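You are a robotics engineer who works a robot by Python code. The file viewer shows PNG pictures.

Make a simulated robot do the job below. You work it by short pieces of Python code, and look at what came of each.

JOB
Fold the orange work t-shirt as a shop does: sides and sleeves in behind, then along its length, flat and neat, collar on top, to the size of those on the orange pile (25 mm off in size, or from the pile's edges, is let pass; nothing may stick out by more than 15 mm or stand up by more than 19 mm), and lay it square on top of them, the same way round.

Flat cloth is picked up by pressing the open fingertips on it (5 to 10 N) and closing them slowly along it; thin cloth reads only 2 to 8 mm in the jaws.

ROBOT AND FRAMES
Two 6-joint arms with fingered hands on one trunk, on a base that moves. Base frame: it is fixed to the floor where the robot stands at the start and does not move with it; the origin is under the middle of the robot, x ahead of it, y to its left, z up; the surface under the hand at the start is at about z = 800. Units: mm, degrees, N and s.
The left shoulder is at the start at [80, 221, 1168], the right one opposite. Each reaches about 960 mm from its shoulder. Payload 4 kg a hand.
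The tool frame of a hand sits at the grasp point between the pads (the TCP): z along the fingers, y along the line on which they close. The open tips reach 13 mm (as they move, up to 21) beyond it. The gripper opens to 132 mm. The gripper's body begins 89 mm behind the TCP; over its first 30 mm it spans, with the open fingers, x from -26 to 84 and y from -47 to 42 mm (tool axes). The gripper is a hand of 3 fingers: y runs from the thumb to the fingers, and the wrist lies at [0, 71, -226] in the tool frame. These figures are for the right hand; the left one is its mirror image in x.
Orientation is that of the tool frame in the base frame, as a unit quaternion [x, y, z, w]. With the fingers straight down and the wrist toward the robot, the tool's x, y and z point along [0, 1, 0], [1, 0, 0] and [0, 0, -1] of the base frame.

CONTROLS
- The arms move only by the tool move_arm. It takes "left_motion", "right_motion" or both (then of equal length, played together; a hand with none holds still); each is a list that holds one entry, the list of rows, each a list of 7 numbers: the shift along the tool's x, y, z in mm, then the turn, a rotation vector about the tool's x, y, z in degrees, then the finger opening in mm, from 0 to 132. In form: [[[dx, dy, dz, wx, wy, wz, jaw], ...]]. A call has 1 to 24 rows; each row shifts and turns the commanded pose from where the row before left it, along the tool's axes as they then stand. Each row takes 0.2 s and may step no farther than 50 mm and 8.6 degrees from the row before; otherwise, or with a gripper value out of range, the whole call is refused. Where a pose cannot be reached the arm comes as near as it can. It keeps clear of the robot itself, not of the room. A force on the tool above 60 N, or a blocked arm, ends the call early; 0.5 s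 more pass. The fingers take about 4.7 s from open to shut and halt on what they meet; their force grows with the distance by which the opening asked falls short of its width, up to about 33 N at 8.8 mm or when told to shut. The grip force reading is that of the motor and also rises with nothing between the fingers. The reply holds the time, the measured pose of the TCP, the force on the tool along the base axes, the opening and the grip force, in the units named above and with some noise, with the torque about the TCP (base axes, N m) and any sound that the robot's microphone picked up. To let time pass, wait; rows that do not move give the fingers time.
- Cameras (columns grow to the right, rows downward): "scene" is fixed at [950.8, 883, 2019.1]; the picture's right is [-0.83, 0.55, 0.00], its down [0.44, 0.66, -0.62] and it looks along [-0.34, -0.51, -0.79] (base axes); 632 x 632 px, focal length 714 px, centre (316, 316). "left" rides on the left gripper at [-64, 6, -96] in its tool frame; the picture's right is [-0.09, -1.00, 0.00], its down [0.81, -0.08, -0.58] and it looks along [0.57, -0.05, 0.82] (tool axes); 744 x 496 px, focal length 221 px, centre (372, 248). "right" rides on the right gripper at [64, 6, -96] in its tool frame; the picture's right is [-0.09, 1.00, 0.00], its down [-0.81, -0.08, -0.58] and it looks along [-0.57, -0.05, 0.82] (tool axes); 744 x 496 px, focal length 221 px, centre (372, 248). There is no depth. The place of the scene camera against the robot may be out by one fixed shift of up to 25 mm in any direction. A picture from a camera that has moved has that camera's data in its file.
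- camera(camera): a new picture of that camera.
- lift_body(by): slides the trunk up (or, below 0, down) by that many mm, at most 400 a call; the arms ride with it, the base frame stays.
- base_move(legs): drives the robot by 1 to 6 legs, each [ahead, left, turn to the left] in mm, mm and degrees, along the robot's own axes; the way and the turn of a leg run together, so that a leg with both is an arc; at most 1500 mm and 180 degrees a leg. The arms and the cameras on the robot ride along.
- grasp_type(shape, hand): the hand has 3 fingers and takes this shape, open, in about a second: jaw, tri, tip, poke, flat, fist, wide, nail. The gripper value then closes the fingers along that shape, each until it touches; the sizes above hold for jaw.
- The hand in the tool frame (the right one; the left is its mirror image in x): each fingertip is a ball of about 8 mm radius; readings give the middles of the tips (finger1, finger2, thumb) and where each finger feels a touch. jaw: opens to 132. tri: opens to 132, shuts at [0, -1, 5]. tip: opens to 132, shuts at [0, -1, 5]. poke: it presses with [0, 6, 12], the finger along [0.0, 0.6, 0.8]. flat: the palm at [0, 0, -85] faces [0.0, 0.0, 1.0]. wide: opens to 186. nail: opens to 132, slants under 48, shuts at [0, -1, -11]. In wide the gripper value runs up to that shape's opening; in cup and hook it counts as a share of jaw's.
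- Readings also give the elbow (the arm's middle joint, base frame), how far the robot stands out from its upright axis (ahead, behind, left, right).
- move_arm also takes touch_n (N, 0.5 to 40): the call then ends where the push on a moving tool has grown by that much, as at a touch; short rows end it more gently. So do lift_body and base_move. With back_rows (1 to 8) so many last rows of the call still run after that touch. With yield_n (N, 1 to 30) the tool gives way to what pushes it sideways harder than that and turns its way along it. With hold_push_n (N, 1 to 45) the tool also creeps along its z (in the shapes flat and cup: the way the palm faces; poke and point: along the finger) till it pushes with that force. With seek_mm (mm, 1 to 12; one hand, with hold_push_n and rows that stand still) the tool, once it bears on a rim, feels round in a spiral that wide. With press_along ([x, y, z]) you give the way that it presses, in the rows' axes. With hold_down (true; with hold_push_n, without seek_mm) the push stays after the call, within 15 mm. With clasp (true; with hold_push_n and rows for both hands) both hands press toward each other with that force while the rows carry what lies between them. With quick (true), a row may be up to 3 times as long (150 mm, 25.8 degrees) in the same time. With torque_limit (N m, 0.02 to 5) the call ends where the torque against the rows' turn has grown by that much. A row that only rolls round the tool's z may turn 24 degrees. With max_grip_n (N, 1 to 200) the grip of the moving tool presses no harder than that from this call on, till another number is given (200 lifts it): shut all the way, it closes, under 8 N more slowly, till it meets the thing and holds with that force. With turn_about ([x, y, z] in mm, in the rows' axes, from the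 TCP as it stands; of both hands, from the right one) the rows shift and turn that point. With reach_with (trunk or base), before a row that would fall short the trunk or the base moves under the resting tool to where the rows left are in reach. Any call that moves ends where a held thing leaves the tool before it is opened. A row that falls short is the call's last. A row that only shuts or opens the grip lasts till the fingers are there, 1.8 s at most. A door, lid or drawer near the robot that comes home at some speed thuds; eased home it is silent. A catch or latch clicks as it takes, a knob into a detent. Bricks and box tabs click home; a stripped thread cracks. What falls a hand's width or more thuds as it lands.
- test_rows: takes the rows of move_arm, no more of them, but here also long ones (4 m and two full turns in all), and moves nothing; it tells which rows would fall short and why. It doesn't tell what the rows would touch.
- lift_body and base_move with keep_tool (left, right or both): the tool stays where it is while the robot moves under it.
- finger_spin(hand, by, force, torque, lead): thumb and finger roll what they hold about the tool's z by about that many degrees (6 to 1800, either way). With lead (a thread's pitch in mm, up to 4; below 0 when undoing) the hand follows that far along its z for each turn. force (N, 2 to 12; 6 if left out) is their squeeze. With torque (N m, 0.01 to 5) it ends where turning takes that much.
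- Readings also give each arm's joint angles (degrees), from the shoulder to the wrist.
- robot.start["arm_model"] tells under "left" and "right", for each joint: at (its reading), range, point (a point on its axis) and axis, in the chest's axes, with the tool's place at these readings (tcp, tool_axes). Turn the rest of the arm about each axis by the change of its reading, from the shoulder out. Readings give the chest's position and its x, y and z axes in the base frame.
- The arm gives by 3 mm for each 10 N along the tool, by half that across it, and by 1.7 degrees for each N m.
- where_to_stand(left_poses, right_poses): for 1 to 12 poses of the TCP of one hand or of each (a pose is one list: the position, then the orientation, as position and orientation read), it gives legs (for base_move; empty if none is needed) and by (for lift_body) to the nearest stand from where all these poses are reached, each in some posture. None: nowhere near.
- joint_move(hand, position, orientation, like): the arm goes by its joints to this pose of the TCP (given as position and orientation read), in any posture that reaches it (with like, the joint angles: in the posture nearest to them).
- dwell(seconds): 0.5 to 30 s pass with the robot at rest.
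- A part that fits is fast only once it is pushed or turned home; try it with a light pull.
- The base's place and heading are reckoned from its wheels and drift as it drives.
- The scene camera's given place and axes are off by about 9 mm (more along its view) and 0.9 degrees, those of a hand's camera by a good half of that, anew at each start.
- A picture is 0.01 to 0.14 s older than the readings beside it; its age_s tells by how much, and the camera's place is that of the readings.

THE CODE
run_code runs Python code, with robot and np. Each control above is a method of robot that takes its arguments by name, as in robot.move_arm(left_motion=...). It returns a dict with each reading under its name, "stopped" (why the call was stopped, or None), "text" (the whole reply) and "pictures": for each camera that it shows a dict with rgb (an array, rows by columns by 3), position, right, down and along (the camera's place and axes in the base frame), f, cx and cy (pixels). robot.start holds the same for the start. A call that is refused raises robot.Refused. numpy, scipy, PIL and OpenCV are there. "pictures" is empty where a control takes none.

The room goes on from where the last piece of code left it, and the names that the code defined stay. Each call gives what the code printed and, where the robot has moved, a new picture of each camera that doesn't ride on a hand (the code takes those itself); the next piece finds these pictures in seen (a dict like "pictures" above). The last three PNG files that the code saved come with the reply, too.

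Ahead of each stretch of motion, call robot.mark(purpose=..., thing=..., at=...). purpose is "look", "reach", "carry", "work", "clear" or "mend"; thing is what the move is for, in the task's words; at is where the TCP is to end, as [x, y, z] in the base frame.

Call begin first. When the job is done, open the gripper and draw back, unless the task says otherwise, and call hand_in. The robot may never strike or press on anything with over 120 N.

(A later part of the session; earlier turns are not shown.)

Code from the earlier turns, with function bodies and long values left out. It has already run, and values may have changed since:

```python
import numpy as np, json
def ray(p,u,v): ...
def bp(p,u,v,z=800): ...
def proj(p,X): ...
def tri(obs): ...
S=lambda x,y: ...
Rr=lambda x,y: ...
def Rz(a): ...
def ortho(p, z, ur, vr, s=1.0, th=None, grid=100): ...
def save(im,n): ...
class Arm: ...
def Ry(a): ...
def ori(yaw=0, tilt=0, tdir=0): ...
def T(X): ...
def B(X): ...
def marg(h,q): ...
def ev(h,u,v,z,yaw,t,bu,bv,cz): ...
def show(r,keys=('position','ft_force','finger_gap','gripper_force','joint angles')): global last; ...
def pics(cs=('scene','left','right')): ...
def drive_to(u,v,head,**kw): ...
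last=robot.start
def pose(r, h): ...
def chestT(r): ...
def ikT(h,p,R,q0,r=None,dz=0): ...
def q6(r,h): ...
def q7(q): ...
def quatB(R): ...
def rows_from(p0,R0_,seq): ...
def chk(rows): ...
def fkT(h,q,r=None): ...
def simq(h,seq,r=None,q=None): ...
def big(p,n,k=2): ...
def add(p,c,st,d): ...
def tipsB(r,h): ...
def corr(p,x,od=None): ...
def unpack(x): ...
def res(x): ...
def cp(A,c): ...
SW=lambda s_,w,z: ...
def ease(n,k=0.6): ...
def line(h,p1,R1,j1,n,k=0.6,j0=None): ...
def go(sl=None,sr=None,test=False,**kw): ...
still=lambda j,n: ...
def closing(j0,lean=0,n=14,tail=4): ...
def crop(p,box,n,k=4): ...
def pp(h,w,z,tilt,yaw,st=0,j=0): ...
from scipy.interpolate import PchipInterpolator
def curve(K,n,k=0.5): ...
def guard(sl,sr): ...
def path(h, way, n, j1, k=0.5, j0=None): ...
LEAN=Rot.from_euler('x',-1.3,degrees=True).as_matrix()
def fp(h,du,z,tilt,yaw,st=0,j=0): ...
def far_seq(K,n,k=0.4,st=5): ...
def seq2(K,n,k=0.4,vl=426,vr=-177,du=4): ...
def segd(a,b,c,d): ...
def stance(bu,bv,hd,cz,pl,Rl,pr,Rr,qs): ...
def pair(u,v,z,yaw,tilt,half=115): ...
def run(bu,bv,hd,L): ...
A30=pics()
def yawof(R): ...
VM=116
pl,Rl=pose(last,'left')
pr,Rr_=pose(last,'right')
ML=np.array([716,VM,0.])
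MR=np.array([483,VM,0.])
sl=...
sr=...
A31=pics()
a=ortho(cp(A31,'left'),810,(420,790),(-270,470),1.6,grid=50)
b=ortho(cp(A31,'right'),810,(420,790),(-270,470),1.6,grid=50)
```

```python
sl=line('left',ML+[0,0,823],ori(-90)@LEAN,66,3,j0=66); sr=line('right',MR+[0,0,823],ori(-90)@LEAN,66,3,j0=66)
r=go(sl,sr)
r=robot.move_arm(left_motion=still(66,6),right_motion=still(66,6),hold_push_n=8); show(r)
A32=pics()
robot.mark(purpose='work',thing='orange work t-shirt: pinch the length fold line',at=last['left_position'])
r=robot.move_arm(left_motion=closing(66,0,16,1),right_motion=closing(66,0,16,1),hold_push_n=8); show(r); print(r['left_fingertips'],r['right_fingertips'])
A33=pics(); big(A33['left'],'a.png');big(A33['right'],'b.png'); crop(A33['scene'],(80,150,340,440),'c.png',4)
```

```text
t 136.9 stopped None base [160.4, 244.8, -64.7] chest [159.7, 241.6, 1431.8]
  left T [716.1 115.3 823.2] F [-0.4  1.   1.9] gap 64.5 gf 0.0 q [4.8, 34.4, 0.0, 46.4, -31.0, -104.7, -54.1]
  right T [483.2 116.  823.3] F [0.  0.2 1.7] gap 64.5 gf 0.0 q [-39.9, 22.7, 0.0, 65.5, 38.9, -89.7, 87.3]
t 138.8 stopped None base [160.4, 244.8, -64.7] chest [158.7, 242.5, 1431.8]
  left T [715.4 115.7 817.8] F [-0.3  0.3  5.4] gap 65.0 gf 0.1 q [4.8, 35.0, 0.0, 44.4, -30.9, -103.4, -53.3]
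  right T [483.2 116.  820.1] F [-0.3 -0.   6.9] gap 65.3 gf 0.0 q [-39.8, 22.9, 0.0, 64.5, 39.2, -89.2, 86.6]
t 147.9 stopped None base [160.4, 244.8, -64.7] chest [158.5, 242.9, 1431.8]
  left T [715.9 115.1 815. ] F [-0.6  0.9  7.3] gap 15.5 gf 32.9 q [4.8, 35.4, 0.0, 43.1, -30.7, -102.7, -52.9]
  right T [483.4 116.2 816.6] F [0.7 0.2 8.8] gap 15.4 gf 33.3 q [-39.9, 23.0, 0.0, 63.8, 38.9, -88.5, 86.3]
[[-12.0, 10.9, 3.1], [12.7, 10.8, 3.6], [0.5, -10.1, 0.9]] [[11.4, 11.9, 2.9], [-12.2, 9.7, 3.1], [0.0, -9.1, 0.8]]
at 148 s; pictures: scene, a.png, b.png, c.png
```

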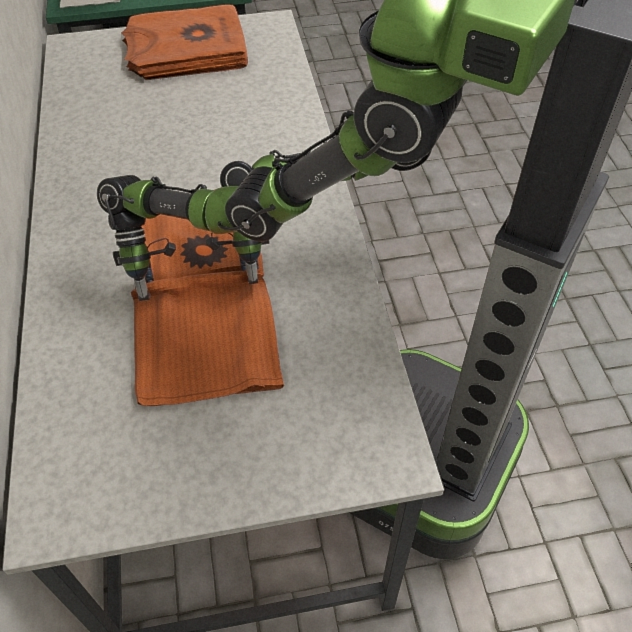

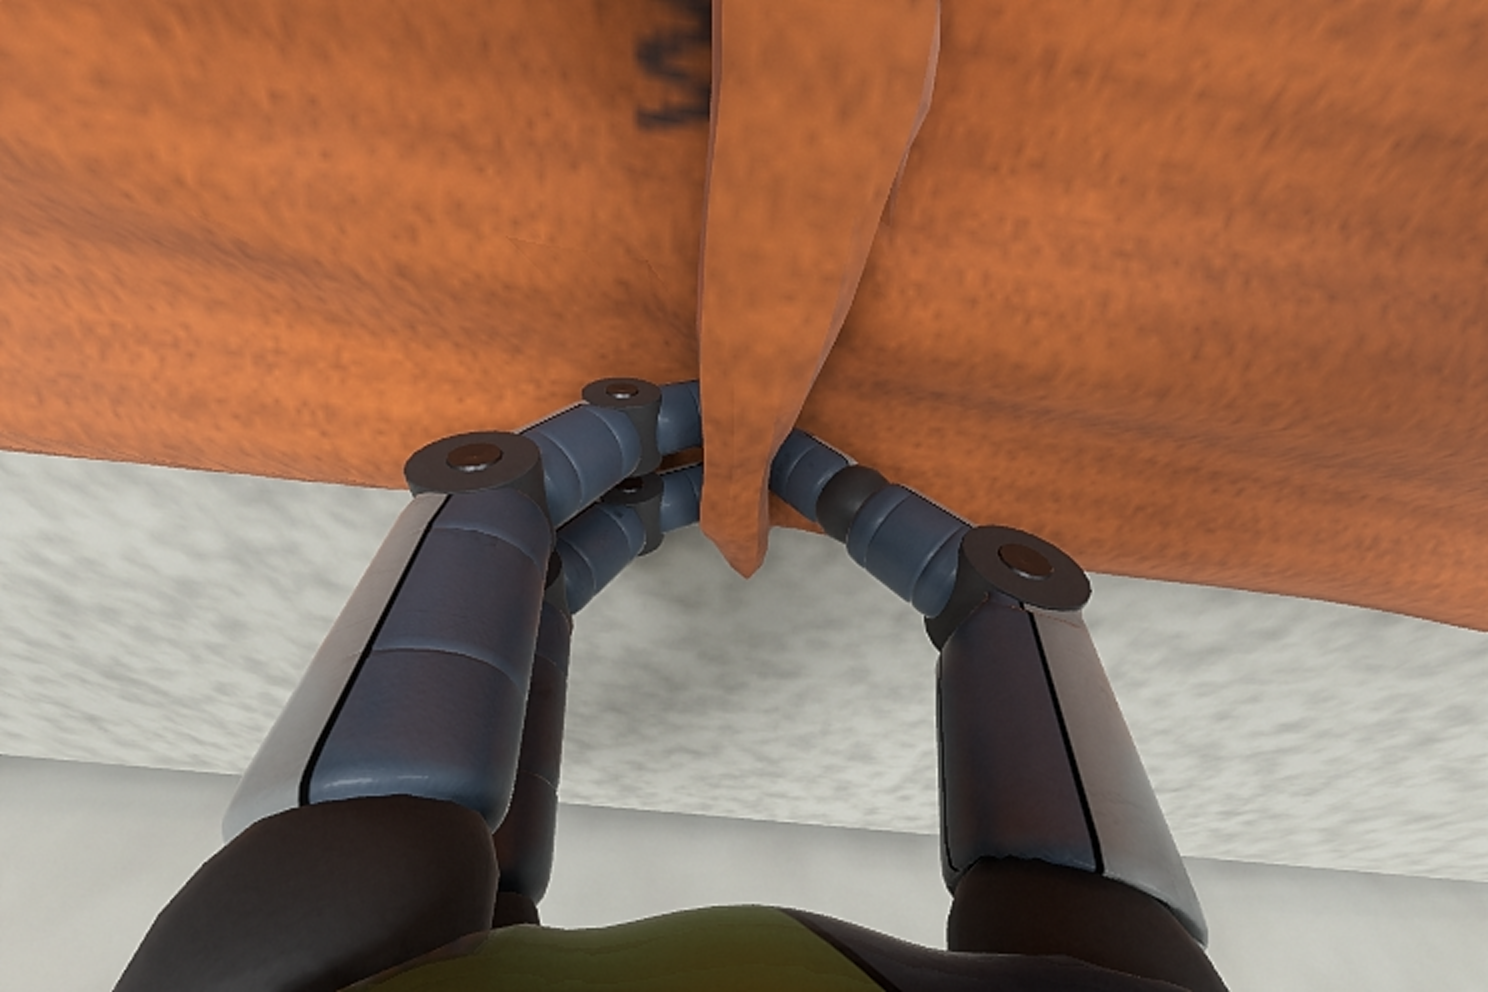

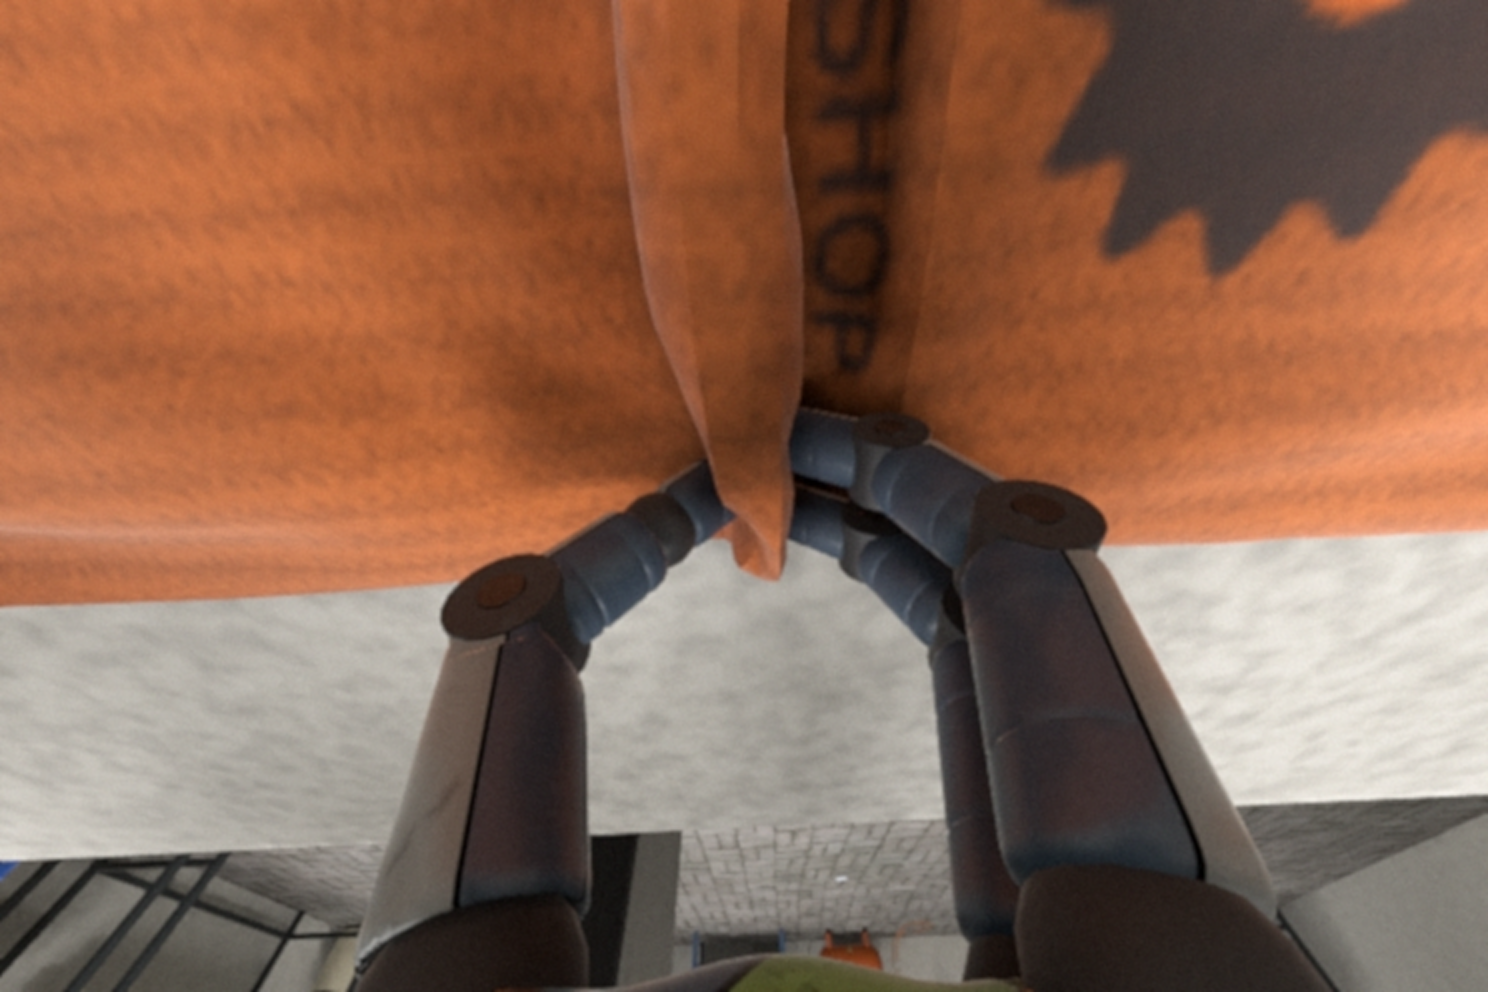

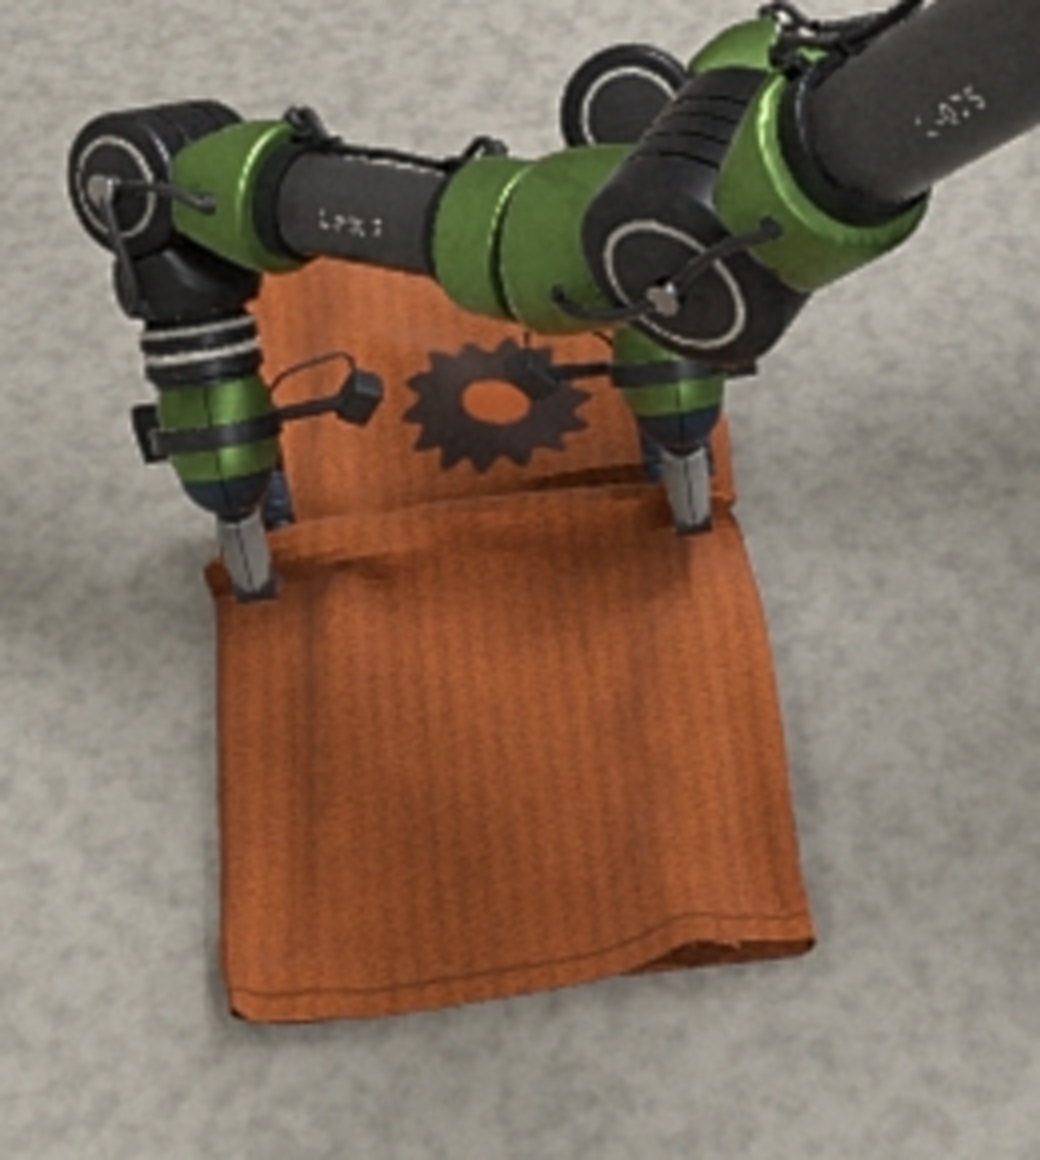

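```python
def seq3(K,n,k=0.4,half=118):
    K=np.array(K,float); d=np.r_[0,np.cumsum(np.linalg.norm(np.diff(K[:,:3],axis=0),axis=1))]
    C=PchipInterpolator(d/d[-1],K)(np.clip(ease(n,k),0,1)); L=[];R_=[]
    for c in C:
        a=pair(*c[:5],half=half); L.append((a[0],a[1],0)); R_.append((a[2],a[3],0))
    return L,R_
K=[(599.5,116,816,-90,-1),(600,108,865,-90,9),(606,60,955,-87,31),(632,-25,1055,-76,56)]
sl,sr=seq3(K,16)
robot.mark(purpose='work',thing='orange work t-shirt: fold it along its length by lifting the middle',at=B(sl[-1][0]+[0,0,150]).round().tolist())
if guard(sl,sr):
    r=go(sl,sr)
    A34=pics(); big(A34['left'],'a.png');big(A34['right'],'b.png'); crop(A34['scene'],(60,60,360,400),'c.png',4)
```

```text
t 151.8 stopped None base [160.4, 244.8, -64.7] chest [160.0, 241.9, 1431.7]
  left T [ 744.6    4.4 1053. ] F [ 0.4  1.8 -2.1] gap 14.4 gf 32.9 q [13.0, 25.4, 0.0, 93.2, 12.0, -106.8, -42.6]
  right T [ 517.3  -53.9 1050.8] F [ 0.8 -2.2 -0.7] gap 15.2 gf 34.1 q [-44.3, 25.9, 0.0, 91.9, -17.1, -113.5, 70.8]
at 153 s; pictures: scene, a.png, b.png, c.png
```

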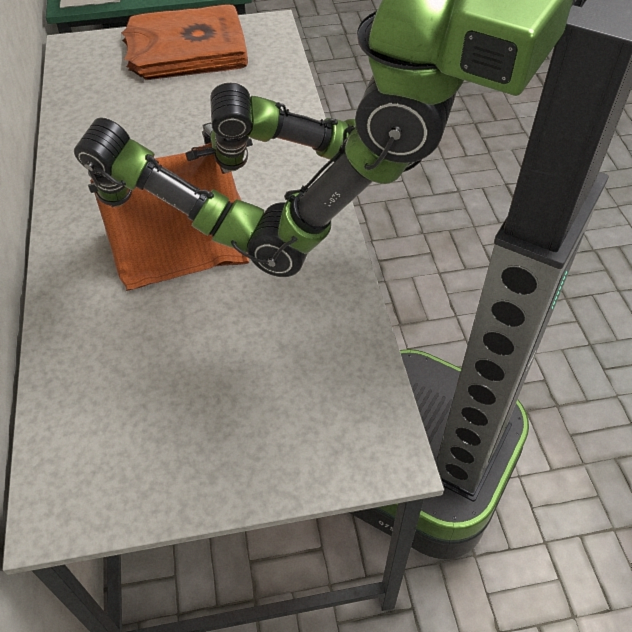

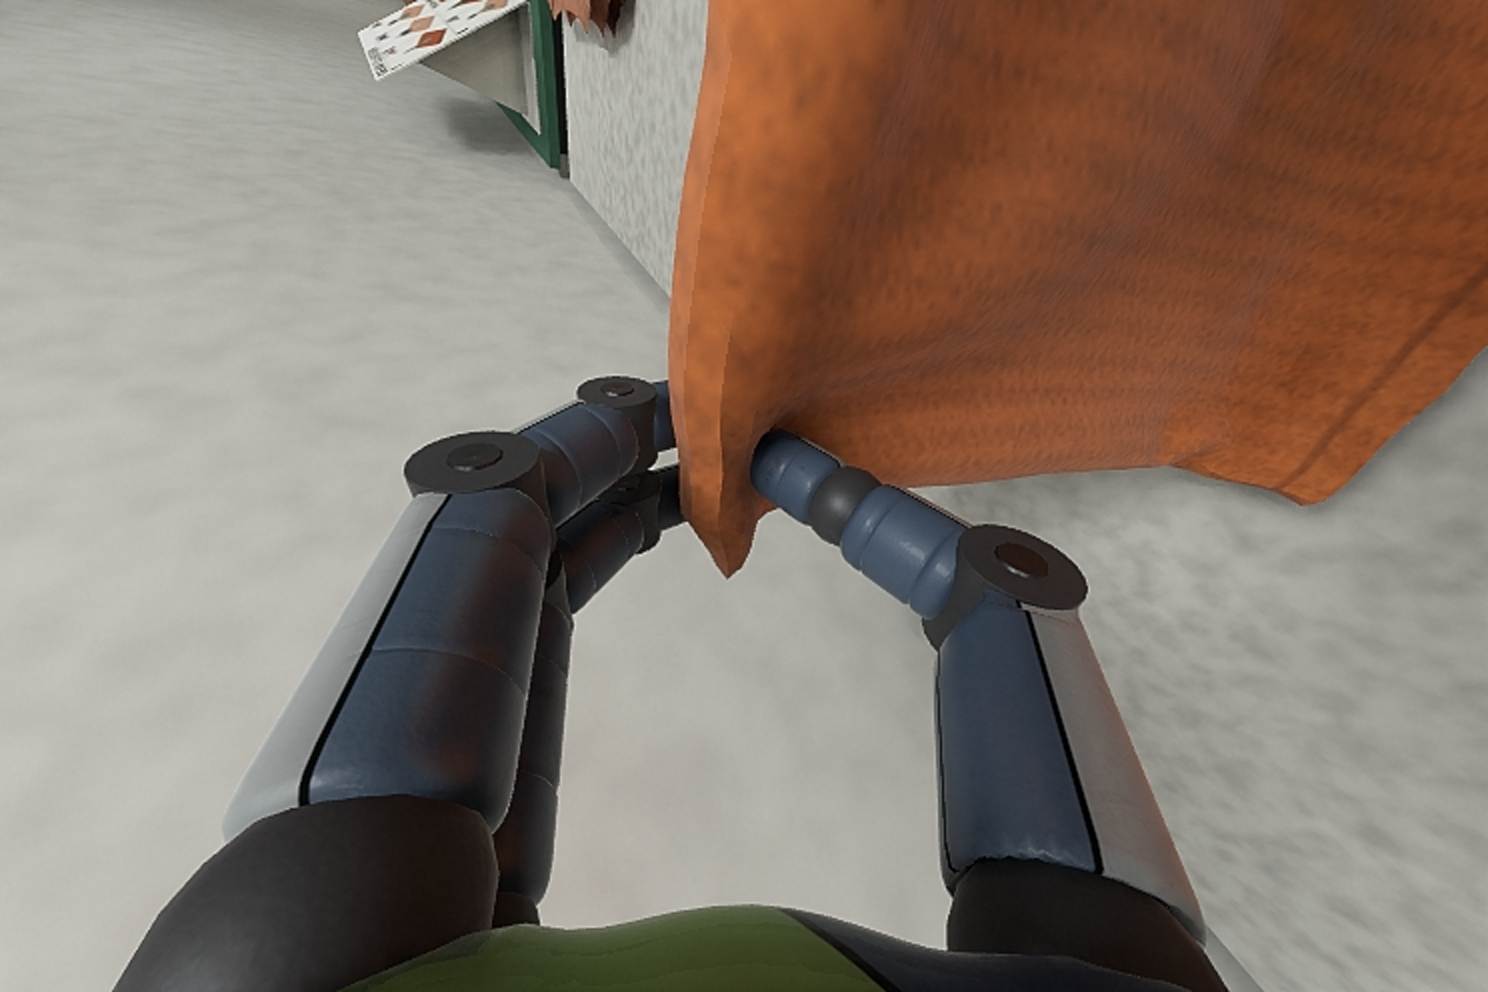

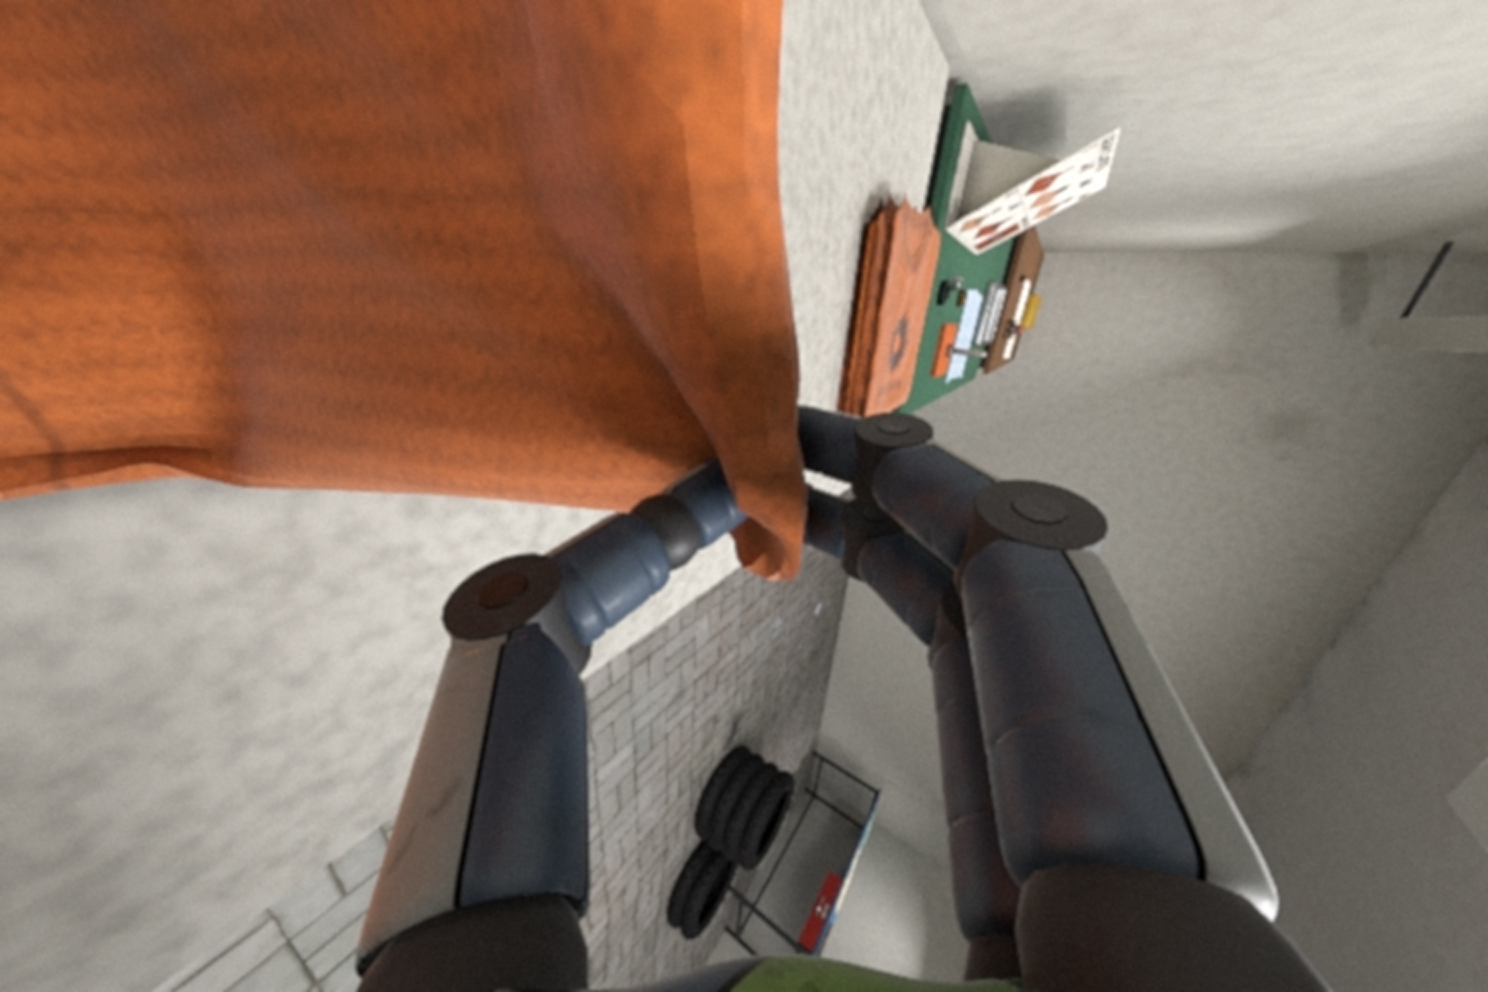

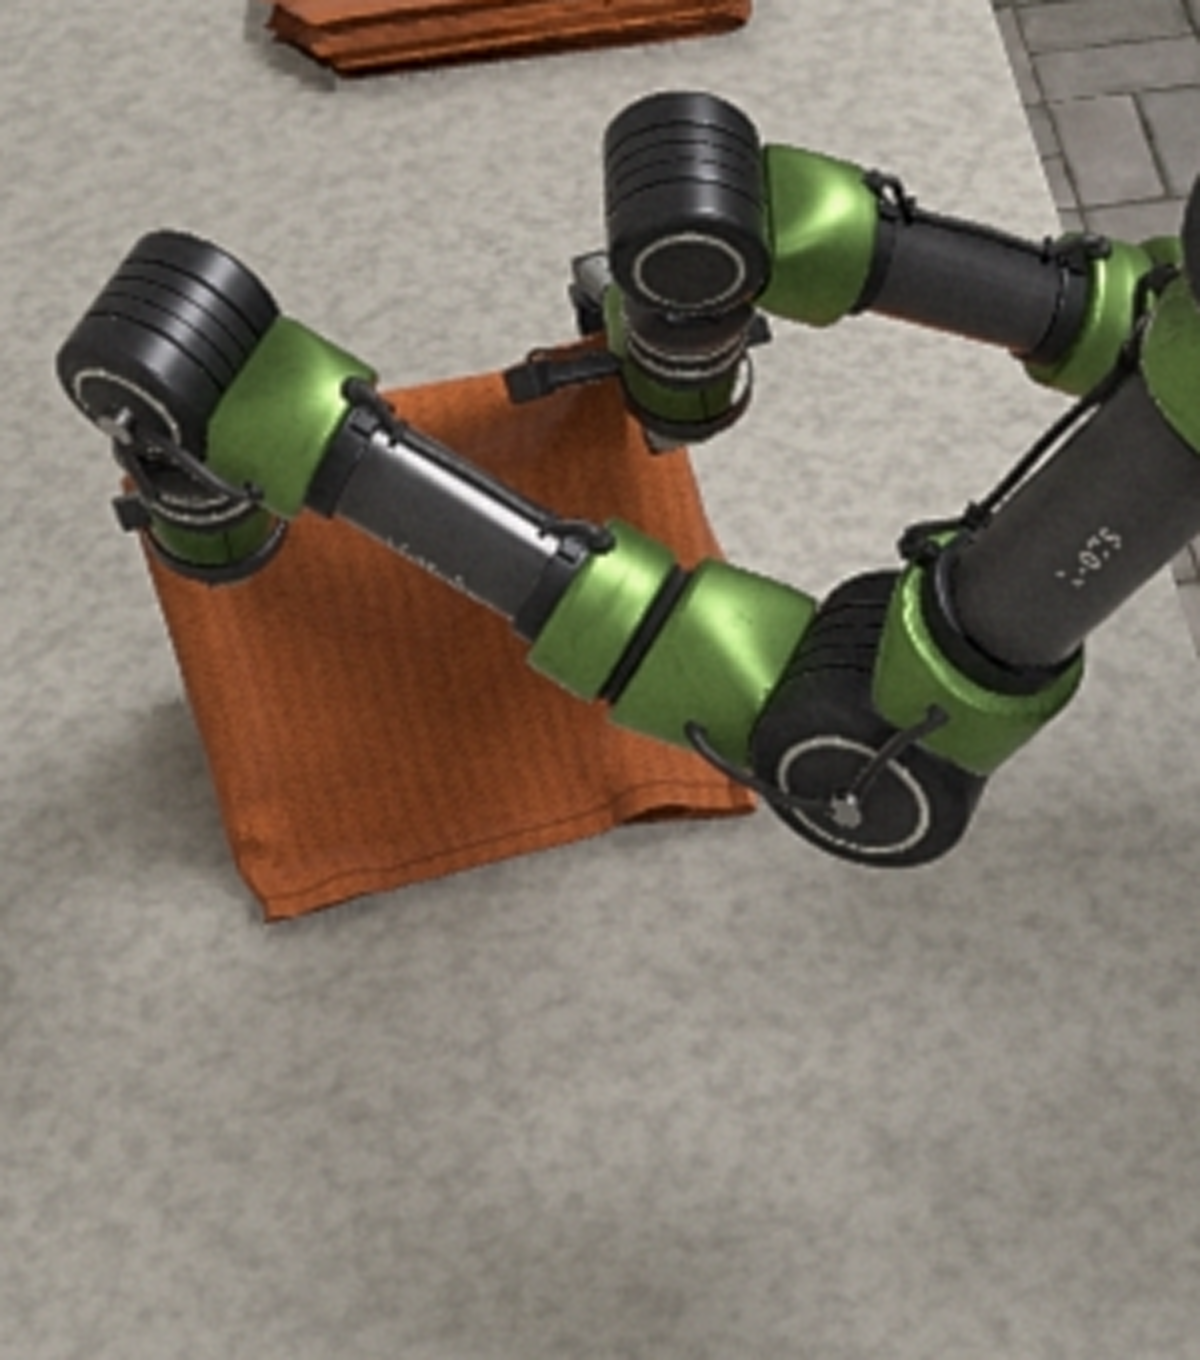

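```python
r=robot.lift_body(by=150); show(r)
A35=pics(); crop(A35['scene'],(40,0,360,340),'a.png',4)
pl,_=pose(last,'left');pr,_=pose(last,'right'); c=(pl+pr)/2
hd=last['robot x, y, heading'][2]+23; bp_=T(np.r_[last['robot x, y, heading'][:2],0])
tg=bp_[:2]+850*np.array([np.cos(np.radians(hd)),np.sin(np.radians(hd))])
K=[(c[0],c[1],c[2],-76,56),(665,-140,1225,-60,55),(tg[0],tg[1],1235,hd,52)]
sl,sr=seq3(K,16,k=0.8)
robot.mark(purpose='carry',thing='orange work t-shirt, folded, to the orange pile',at=B([400,-750,872]).round().tolist())
if guard(sl,sr):
    r=go(sl,sr)
    A36=pics(); big(A36['left'],'b.png'); crop(A36['scene'],(20,0,360,300),'c.png',4)
```

```text
t 155.1 stopped None base [160.4, 244.8, -64.7] chest [160.0, 242.0, 1581.4]
  left T [ 745.     5.1 1201.9] F [ 0.5  1.6 -2.1] gap 14.4 gf 32.8 q [13.1, 25.3, 0.0, 93.2, 12.0, -106.7, -42.7]
  right T [ 517.1  -53.3 1199.6] F [ 1.2 -2.5 -0.2] gap 15.2 gf 33.1 q [-44.4, 25.9, 0.0, 91.9, -17.1, -113.5, 70.9]
t 160.5 stopped None base [160.4, 244.8, -64.7] chest [159.7, 238.7, 1581.1]
  left T [ 765.2 -190.6 1236.3] F [-0.6 -0.6 -3.2] gap 14.2 gf 32.5 q [-8.7, 47.7, 0.0, 61.5, -1.8, -97.0, 8.7]
  right T [ 609.3 -365.7 1237.3] F [-0.2 -1.  -0.7] gap 15.0 gf 33.0 q [-9.8, 48.5, 0.0, 60.3, -2.0, -96.7, 9.0]
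at 161 s; pictures: scene, a.png, b.png, c.png
```

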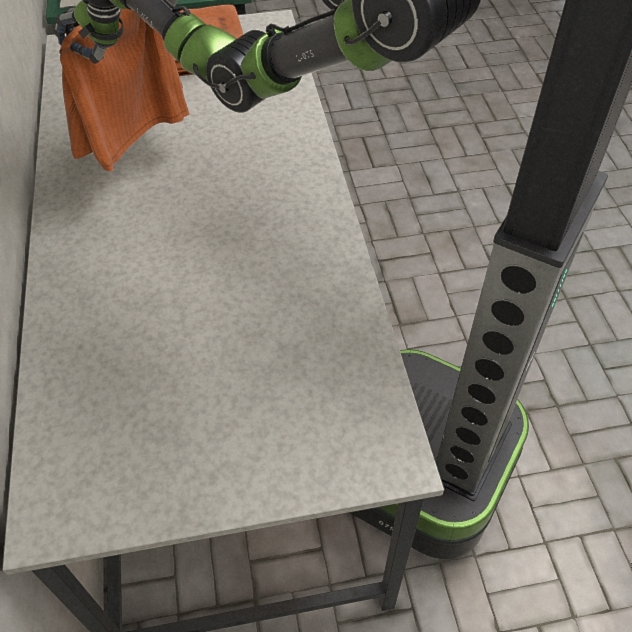

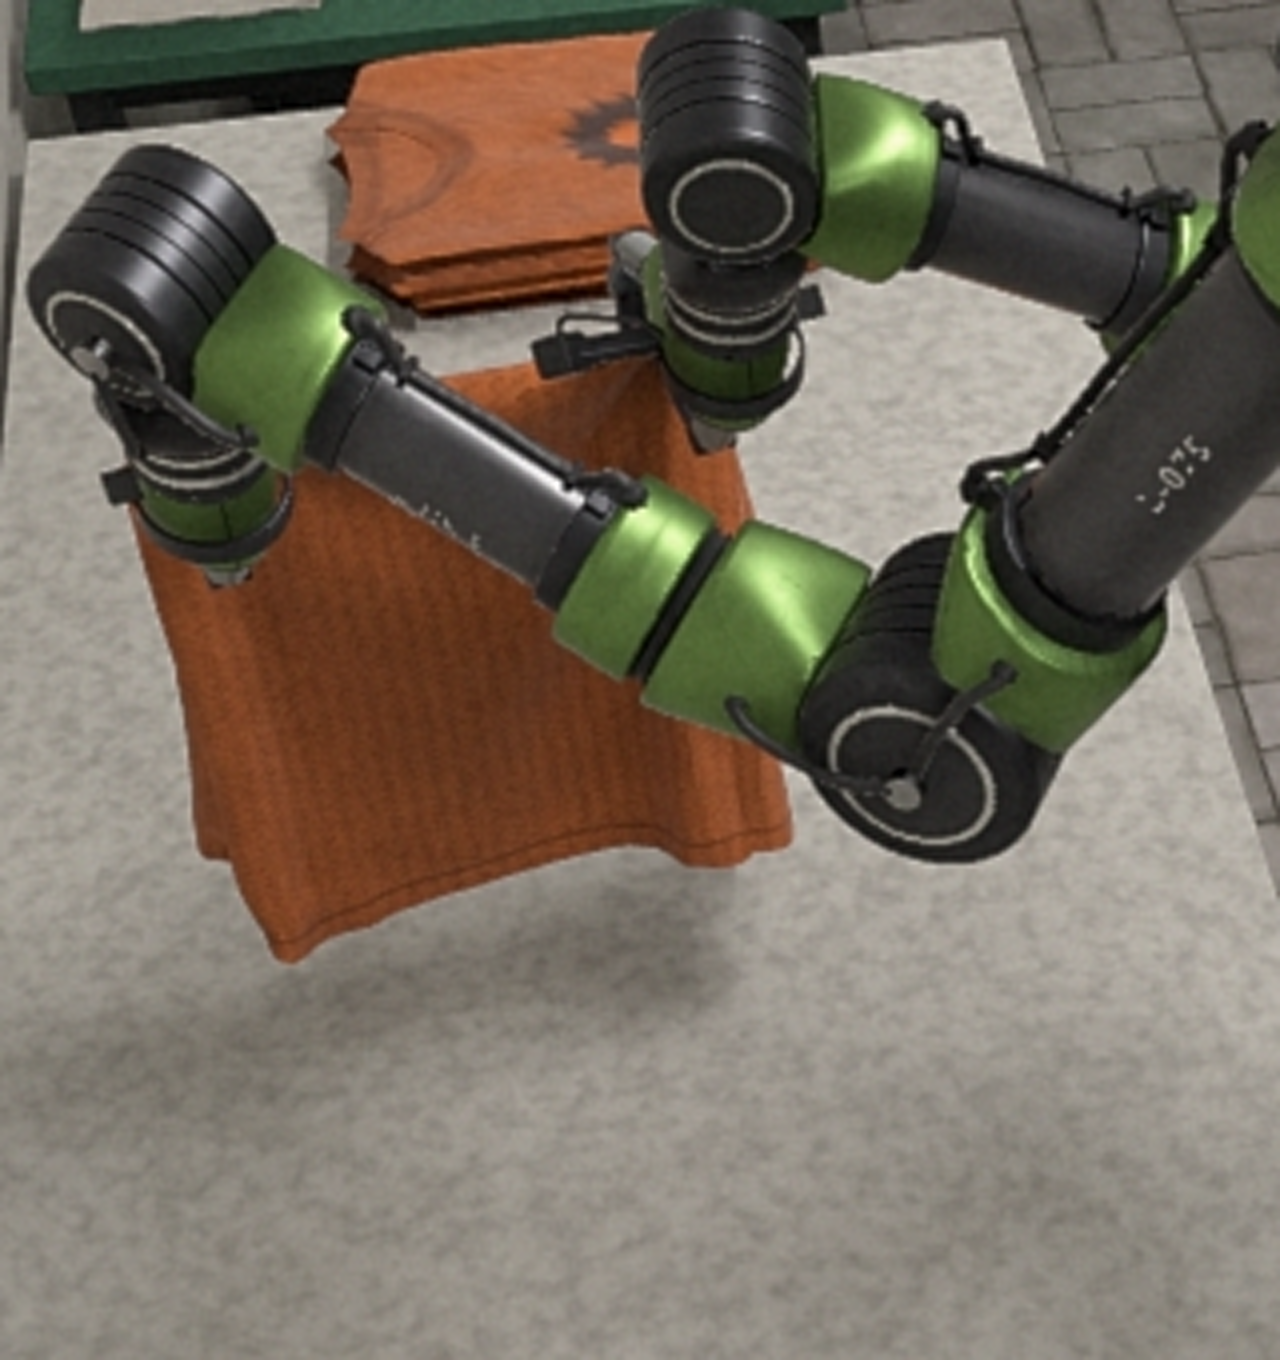

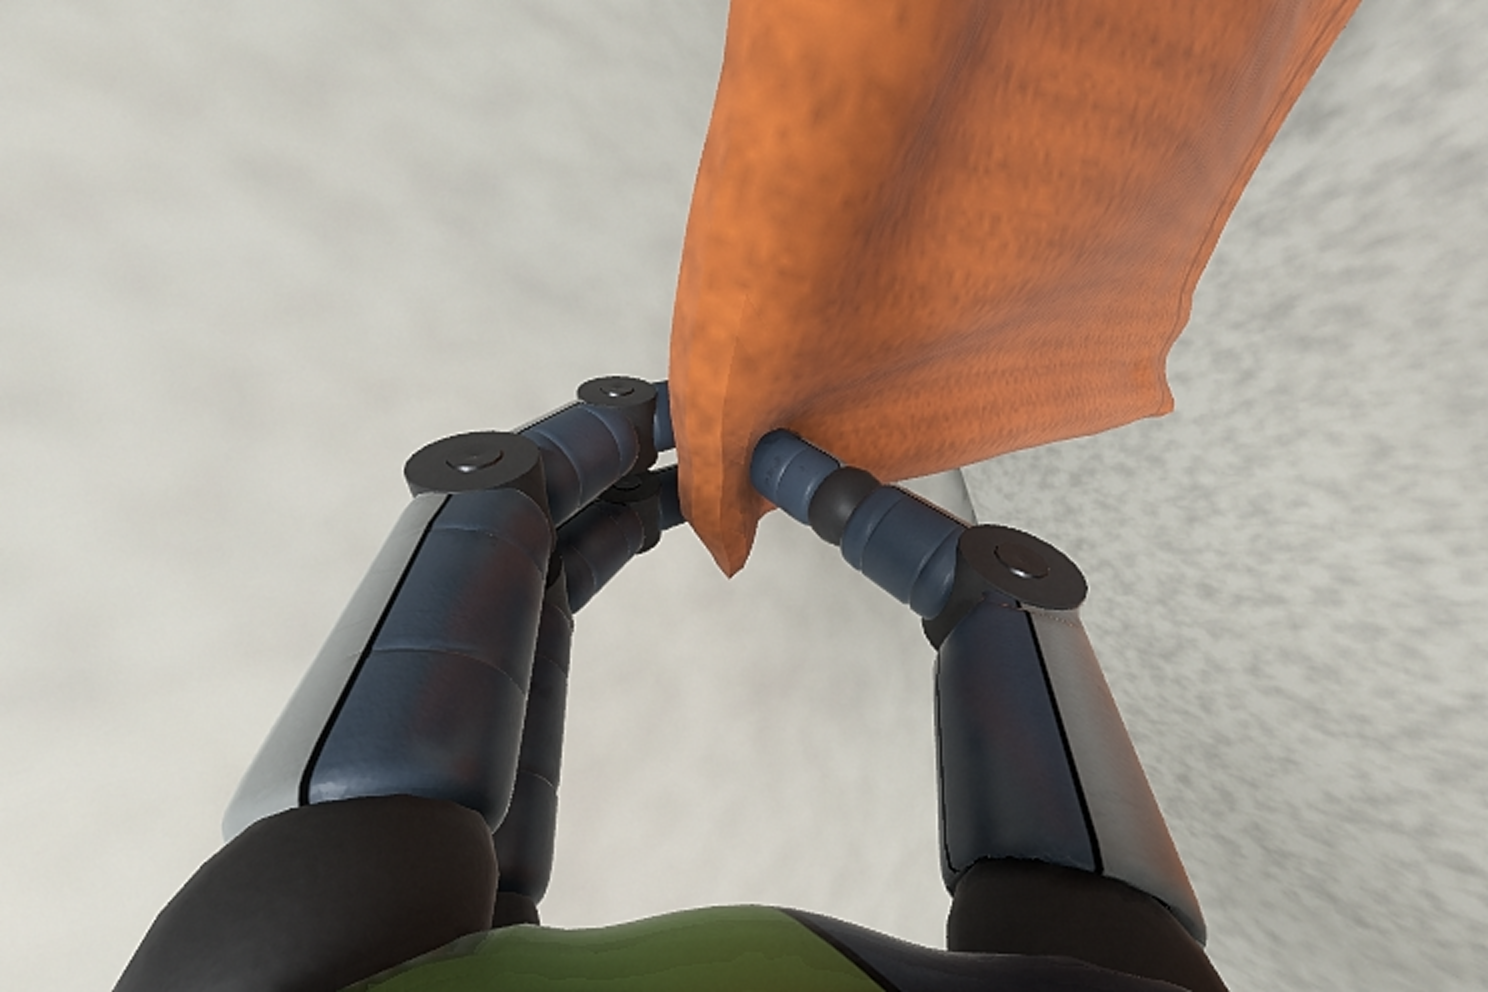

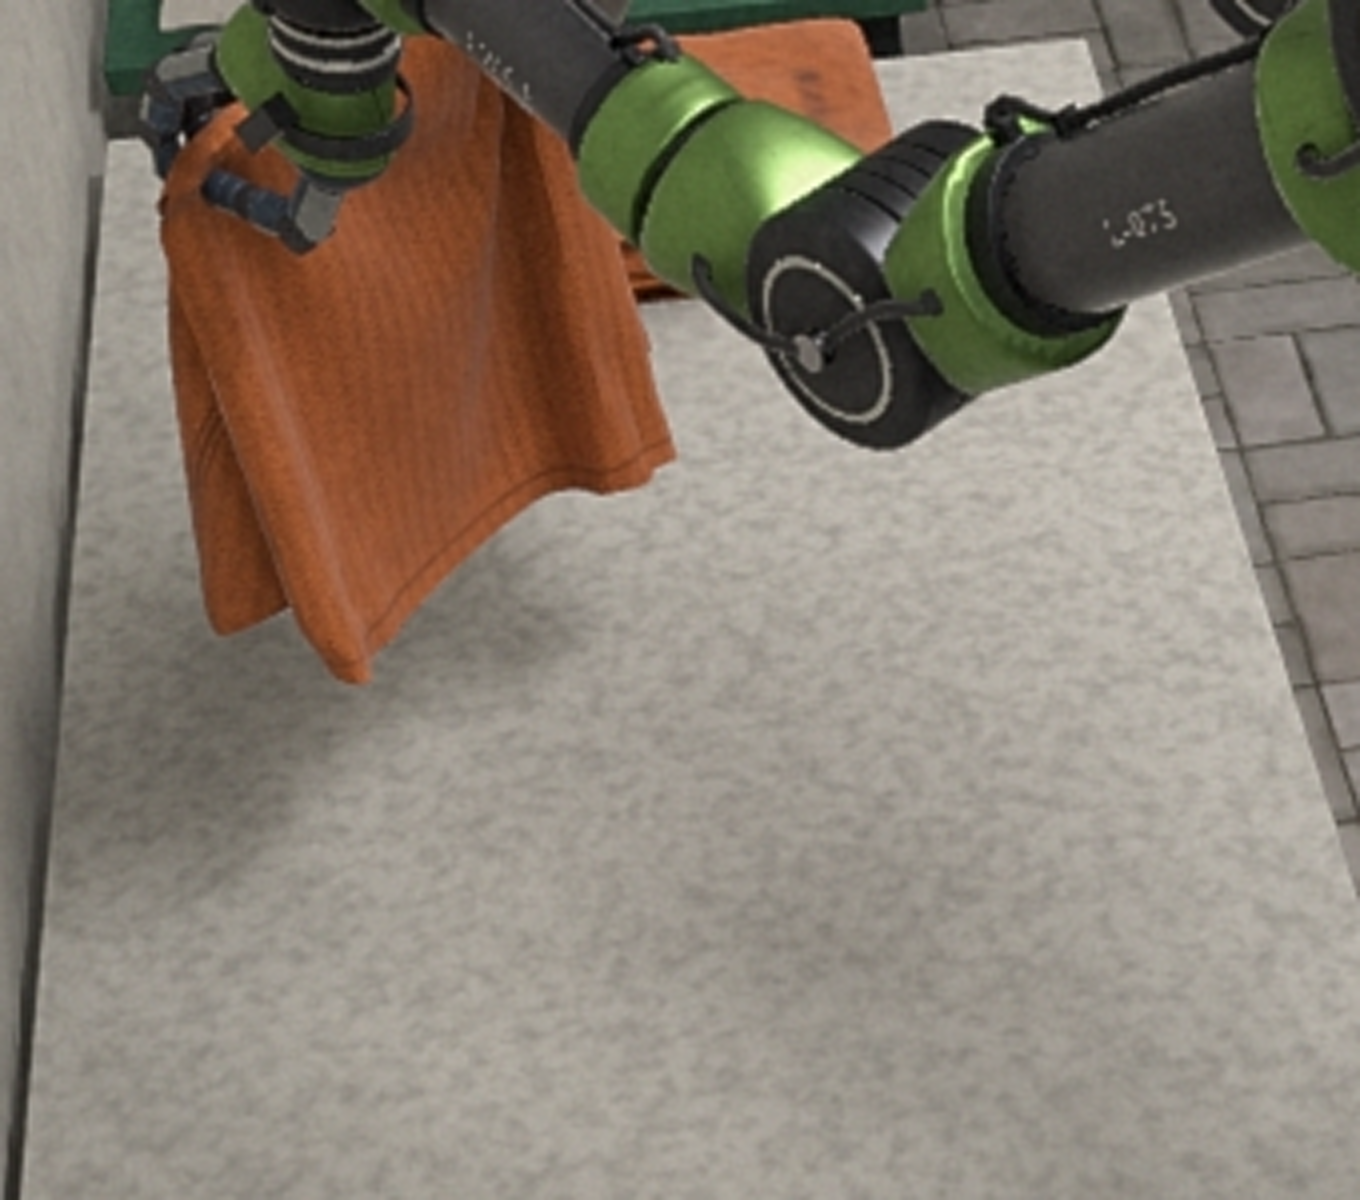

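```python
show(last)
print(last['text'])
A=pics()
save(A['scene']['rgb'],'s.png')
```

```text
t 160.5 stopped None base [160.4, 244.8, -64.7] chest [159.7, 238.7, 1581.1]
  left T [ 765.2 -190.6 1236.3] F [-0.6 -0.6 -3.2] gap 14.2 gf 32.5 q [-8.7, 47.7, 0.0, 61.5, -1.8, -97.0, 8.7]
  right T [ 609.3 -365.7 1237.3] F [-0.2 -1.  -0.7] gap 15.0 gf 33.0 q [-9.8, 48.5, 0.0, 60.3, -2.0, -96.7, 9.0]
time: 160.5
left_position: [629.9, -474.4, 1236.3]
left_orientation: [0.876, 0.198, 0.095, 0.429]
left_ft_force: [-0.8, -0.3, -3.2]
left_wrist_torque: [-0.14, -0.25, 0.06]
left_finger_gap: 14.2
left_gripper_force: 32.5
left_shape: jaw
left_fingertips: [[-12.2, 13.0, 5.3], [11.6, 12.8, 4.2], [0.1, -8.4, -0.8]]
left_joint angles: [-8.7, 47.7, 0.0, 61.5, -1.8, -97.0, 8.7]
left_elbow: [476.0, -25.0, 1357.0]
right_position: [418.0, -574.7, 1237.3]
right_orientation: [0.877, 0.198, 0.097, 0.428]
right_ft_force: [-0.6, -0.8, -0.7]
right_wrist_torque: [0.1, -0.1, 0.16]
right_finger_gap: 15.0
right_gripper_force: 33.0
right_shape: jaw
right_fingertips: [[11.6, 13.0, 3.9], [-11.7, 11.2, 4.1], [0.6, -7.4, -0.7]]
right_joint angles: [-9.8, 48.5, 0.0, 60.3, -2.0, -96.7, 9.0]
right_elbow: [165.9, -172.0, 1361.0]
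left joints allow a turn about the tool's z of: [180.0, -150.0]
right joints allow a turn about the tool's z of: [150.0, -180.0]
trunk travel left (down, up): [-834.0, 6.0]
robot x, y, heading: [160.4, 244.8, -64.7]
stands out: [880.0, 290.0, 300.0, 300.0]
chest position: [159.7, 238.7, 1581.1]
chest axes: [[0.4235, -0.9059, -0.0043], [0.9059, 0.4236, 0.0], [0.0018, -0.0039, 1.0]]
at 164 s; pictures: s.png
```

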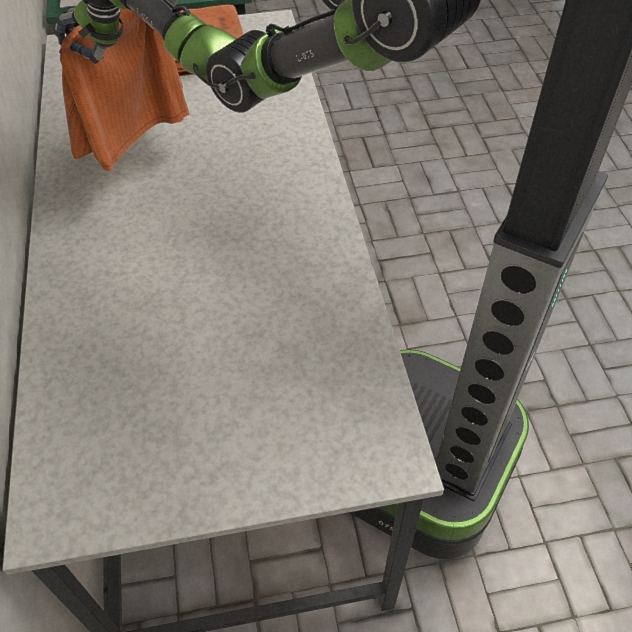

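```python
robot.mark(purpose='carry',thing='orange work t-shirt',at=[float(x) for x in B([755,-865,1236])])
r=drive_to(-98,-865,-23); show(r)
A37=pics()
print(last['text'])
big(A37['left'],'l.png'); big(A37['right'],'r.png')
```

```text
t 170.0 stopped None base [-467.6, -767.7, -24.5] chest [-463.2, -771.1, 1581.1]
  left T [ 721.8 -785.3 1236.5] F [ 0.4 -0.7 -3.1] gap 14.2 gf 33.3 q [-8.7, 47.6, 0.0, 61.8, -1.8, -97.2, 8.6]
  right T [  717.9 -1020.3  1236.8] F [ 1.  -1.1 -0.8] gap 14.4 gf 33.4 q [-9.8, 48.4, 0.0, 60.4, -2.0, -96.7, 8.9]
time: 170.0
left_position: [357.6, -1004.9, 1236.5]
left_orientation: [0.753, 0.49, 0.239, 0.369]
left_ft_force: [0.1, -0.8, -3.1]
left_wrist_torque: [0.08, -0.21, 0.05]
left_finger_gap: 14.2
left_gripper_force: 33.3
left_shape: jaw
left_fingertips: [[-12.2, 13.0, 5.3], [11.6, 12.8, 4.2], [0.3, -7.5, -1.1]]
left_joint angles: [-8.7, 47.6, 0.0, 61.8, -1.8, -97.2, 8.6]
left_elbow: [-52.0, -764.0, 1356.0]
right_position: [262.2, -1219.7, 1236.8]
right_orientation: [0.753, 0.491, 0.24, 0.367]
right_ft_force: [0.5, -1.4, -0.8]
right_wrist_torque: [0.17, 0.03, 0.16]
right_finger_gap: 14.4
right_gripper_force: 33.4
right_shape: jaw
right_fingertips: [[11.6, 13.0, 3.9], [-11.7, 11.2, 4.1], [0.6, -7.4, -0.7]]
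right_joint angles: [-9.8, 48.4, 0.0, 60.4, -2.0, -96.7, 8.9]
right_elbow: [-191.0, -1078.0, 1361.0]
trunk travel left (down, up): [-834.0, 6.0]
robot x, y, heading: [-467.6, -767.7, -24.5]
stands out: [880.0, 290.0, 300.0, 300.0]
chest position: [-463.2, -771.1, 1581.1]
chest axes: [[0.9114, -0.4116, -0.0046], [0.4116, 0.9114, 0.0008], [0.0039, -0.0026, 1.0]]
cut short: leg 1
at 171 s; pictures: scene, l.png, r.png
```

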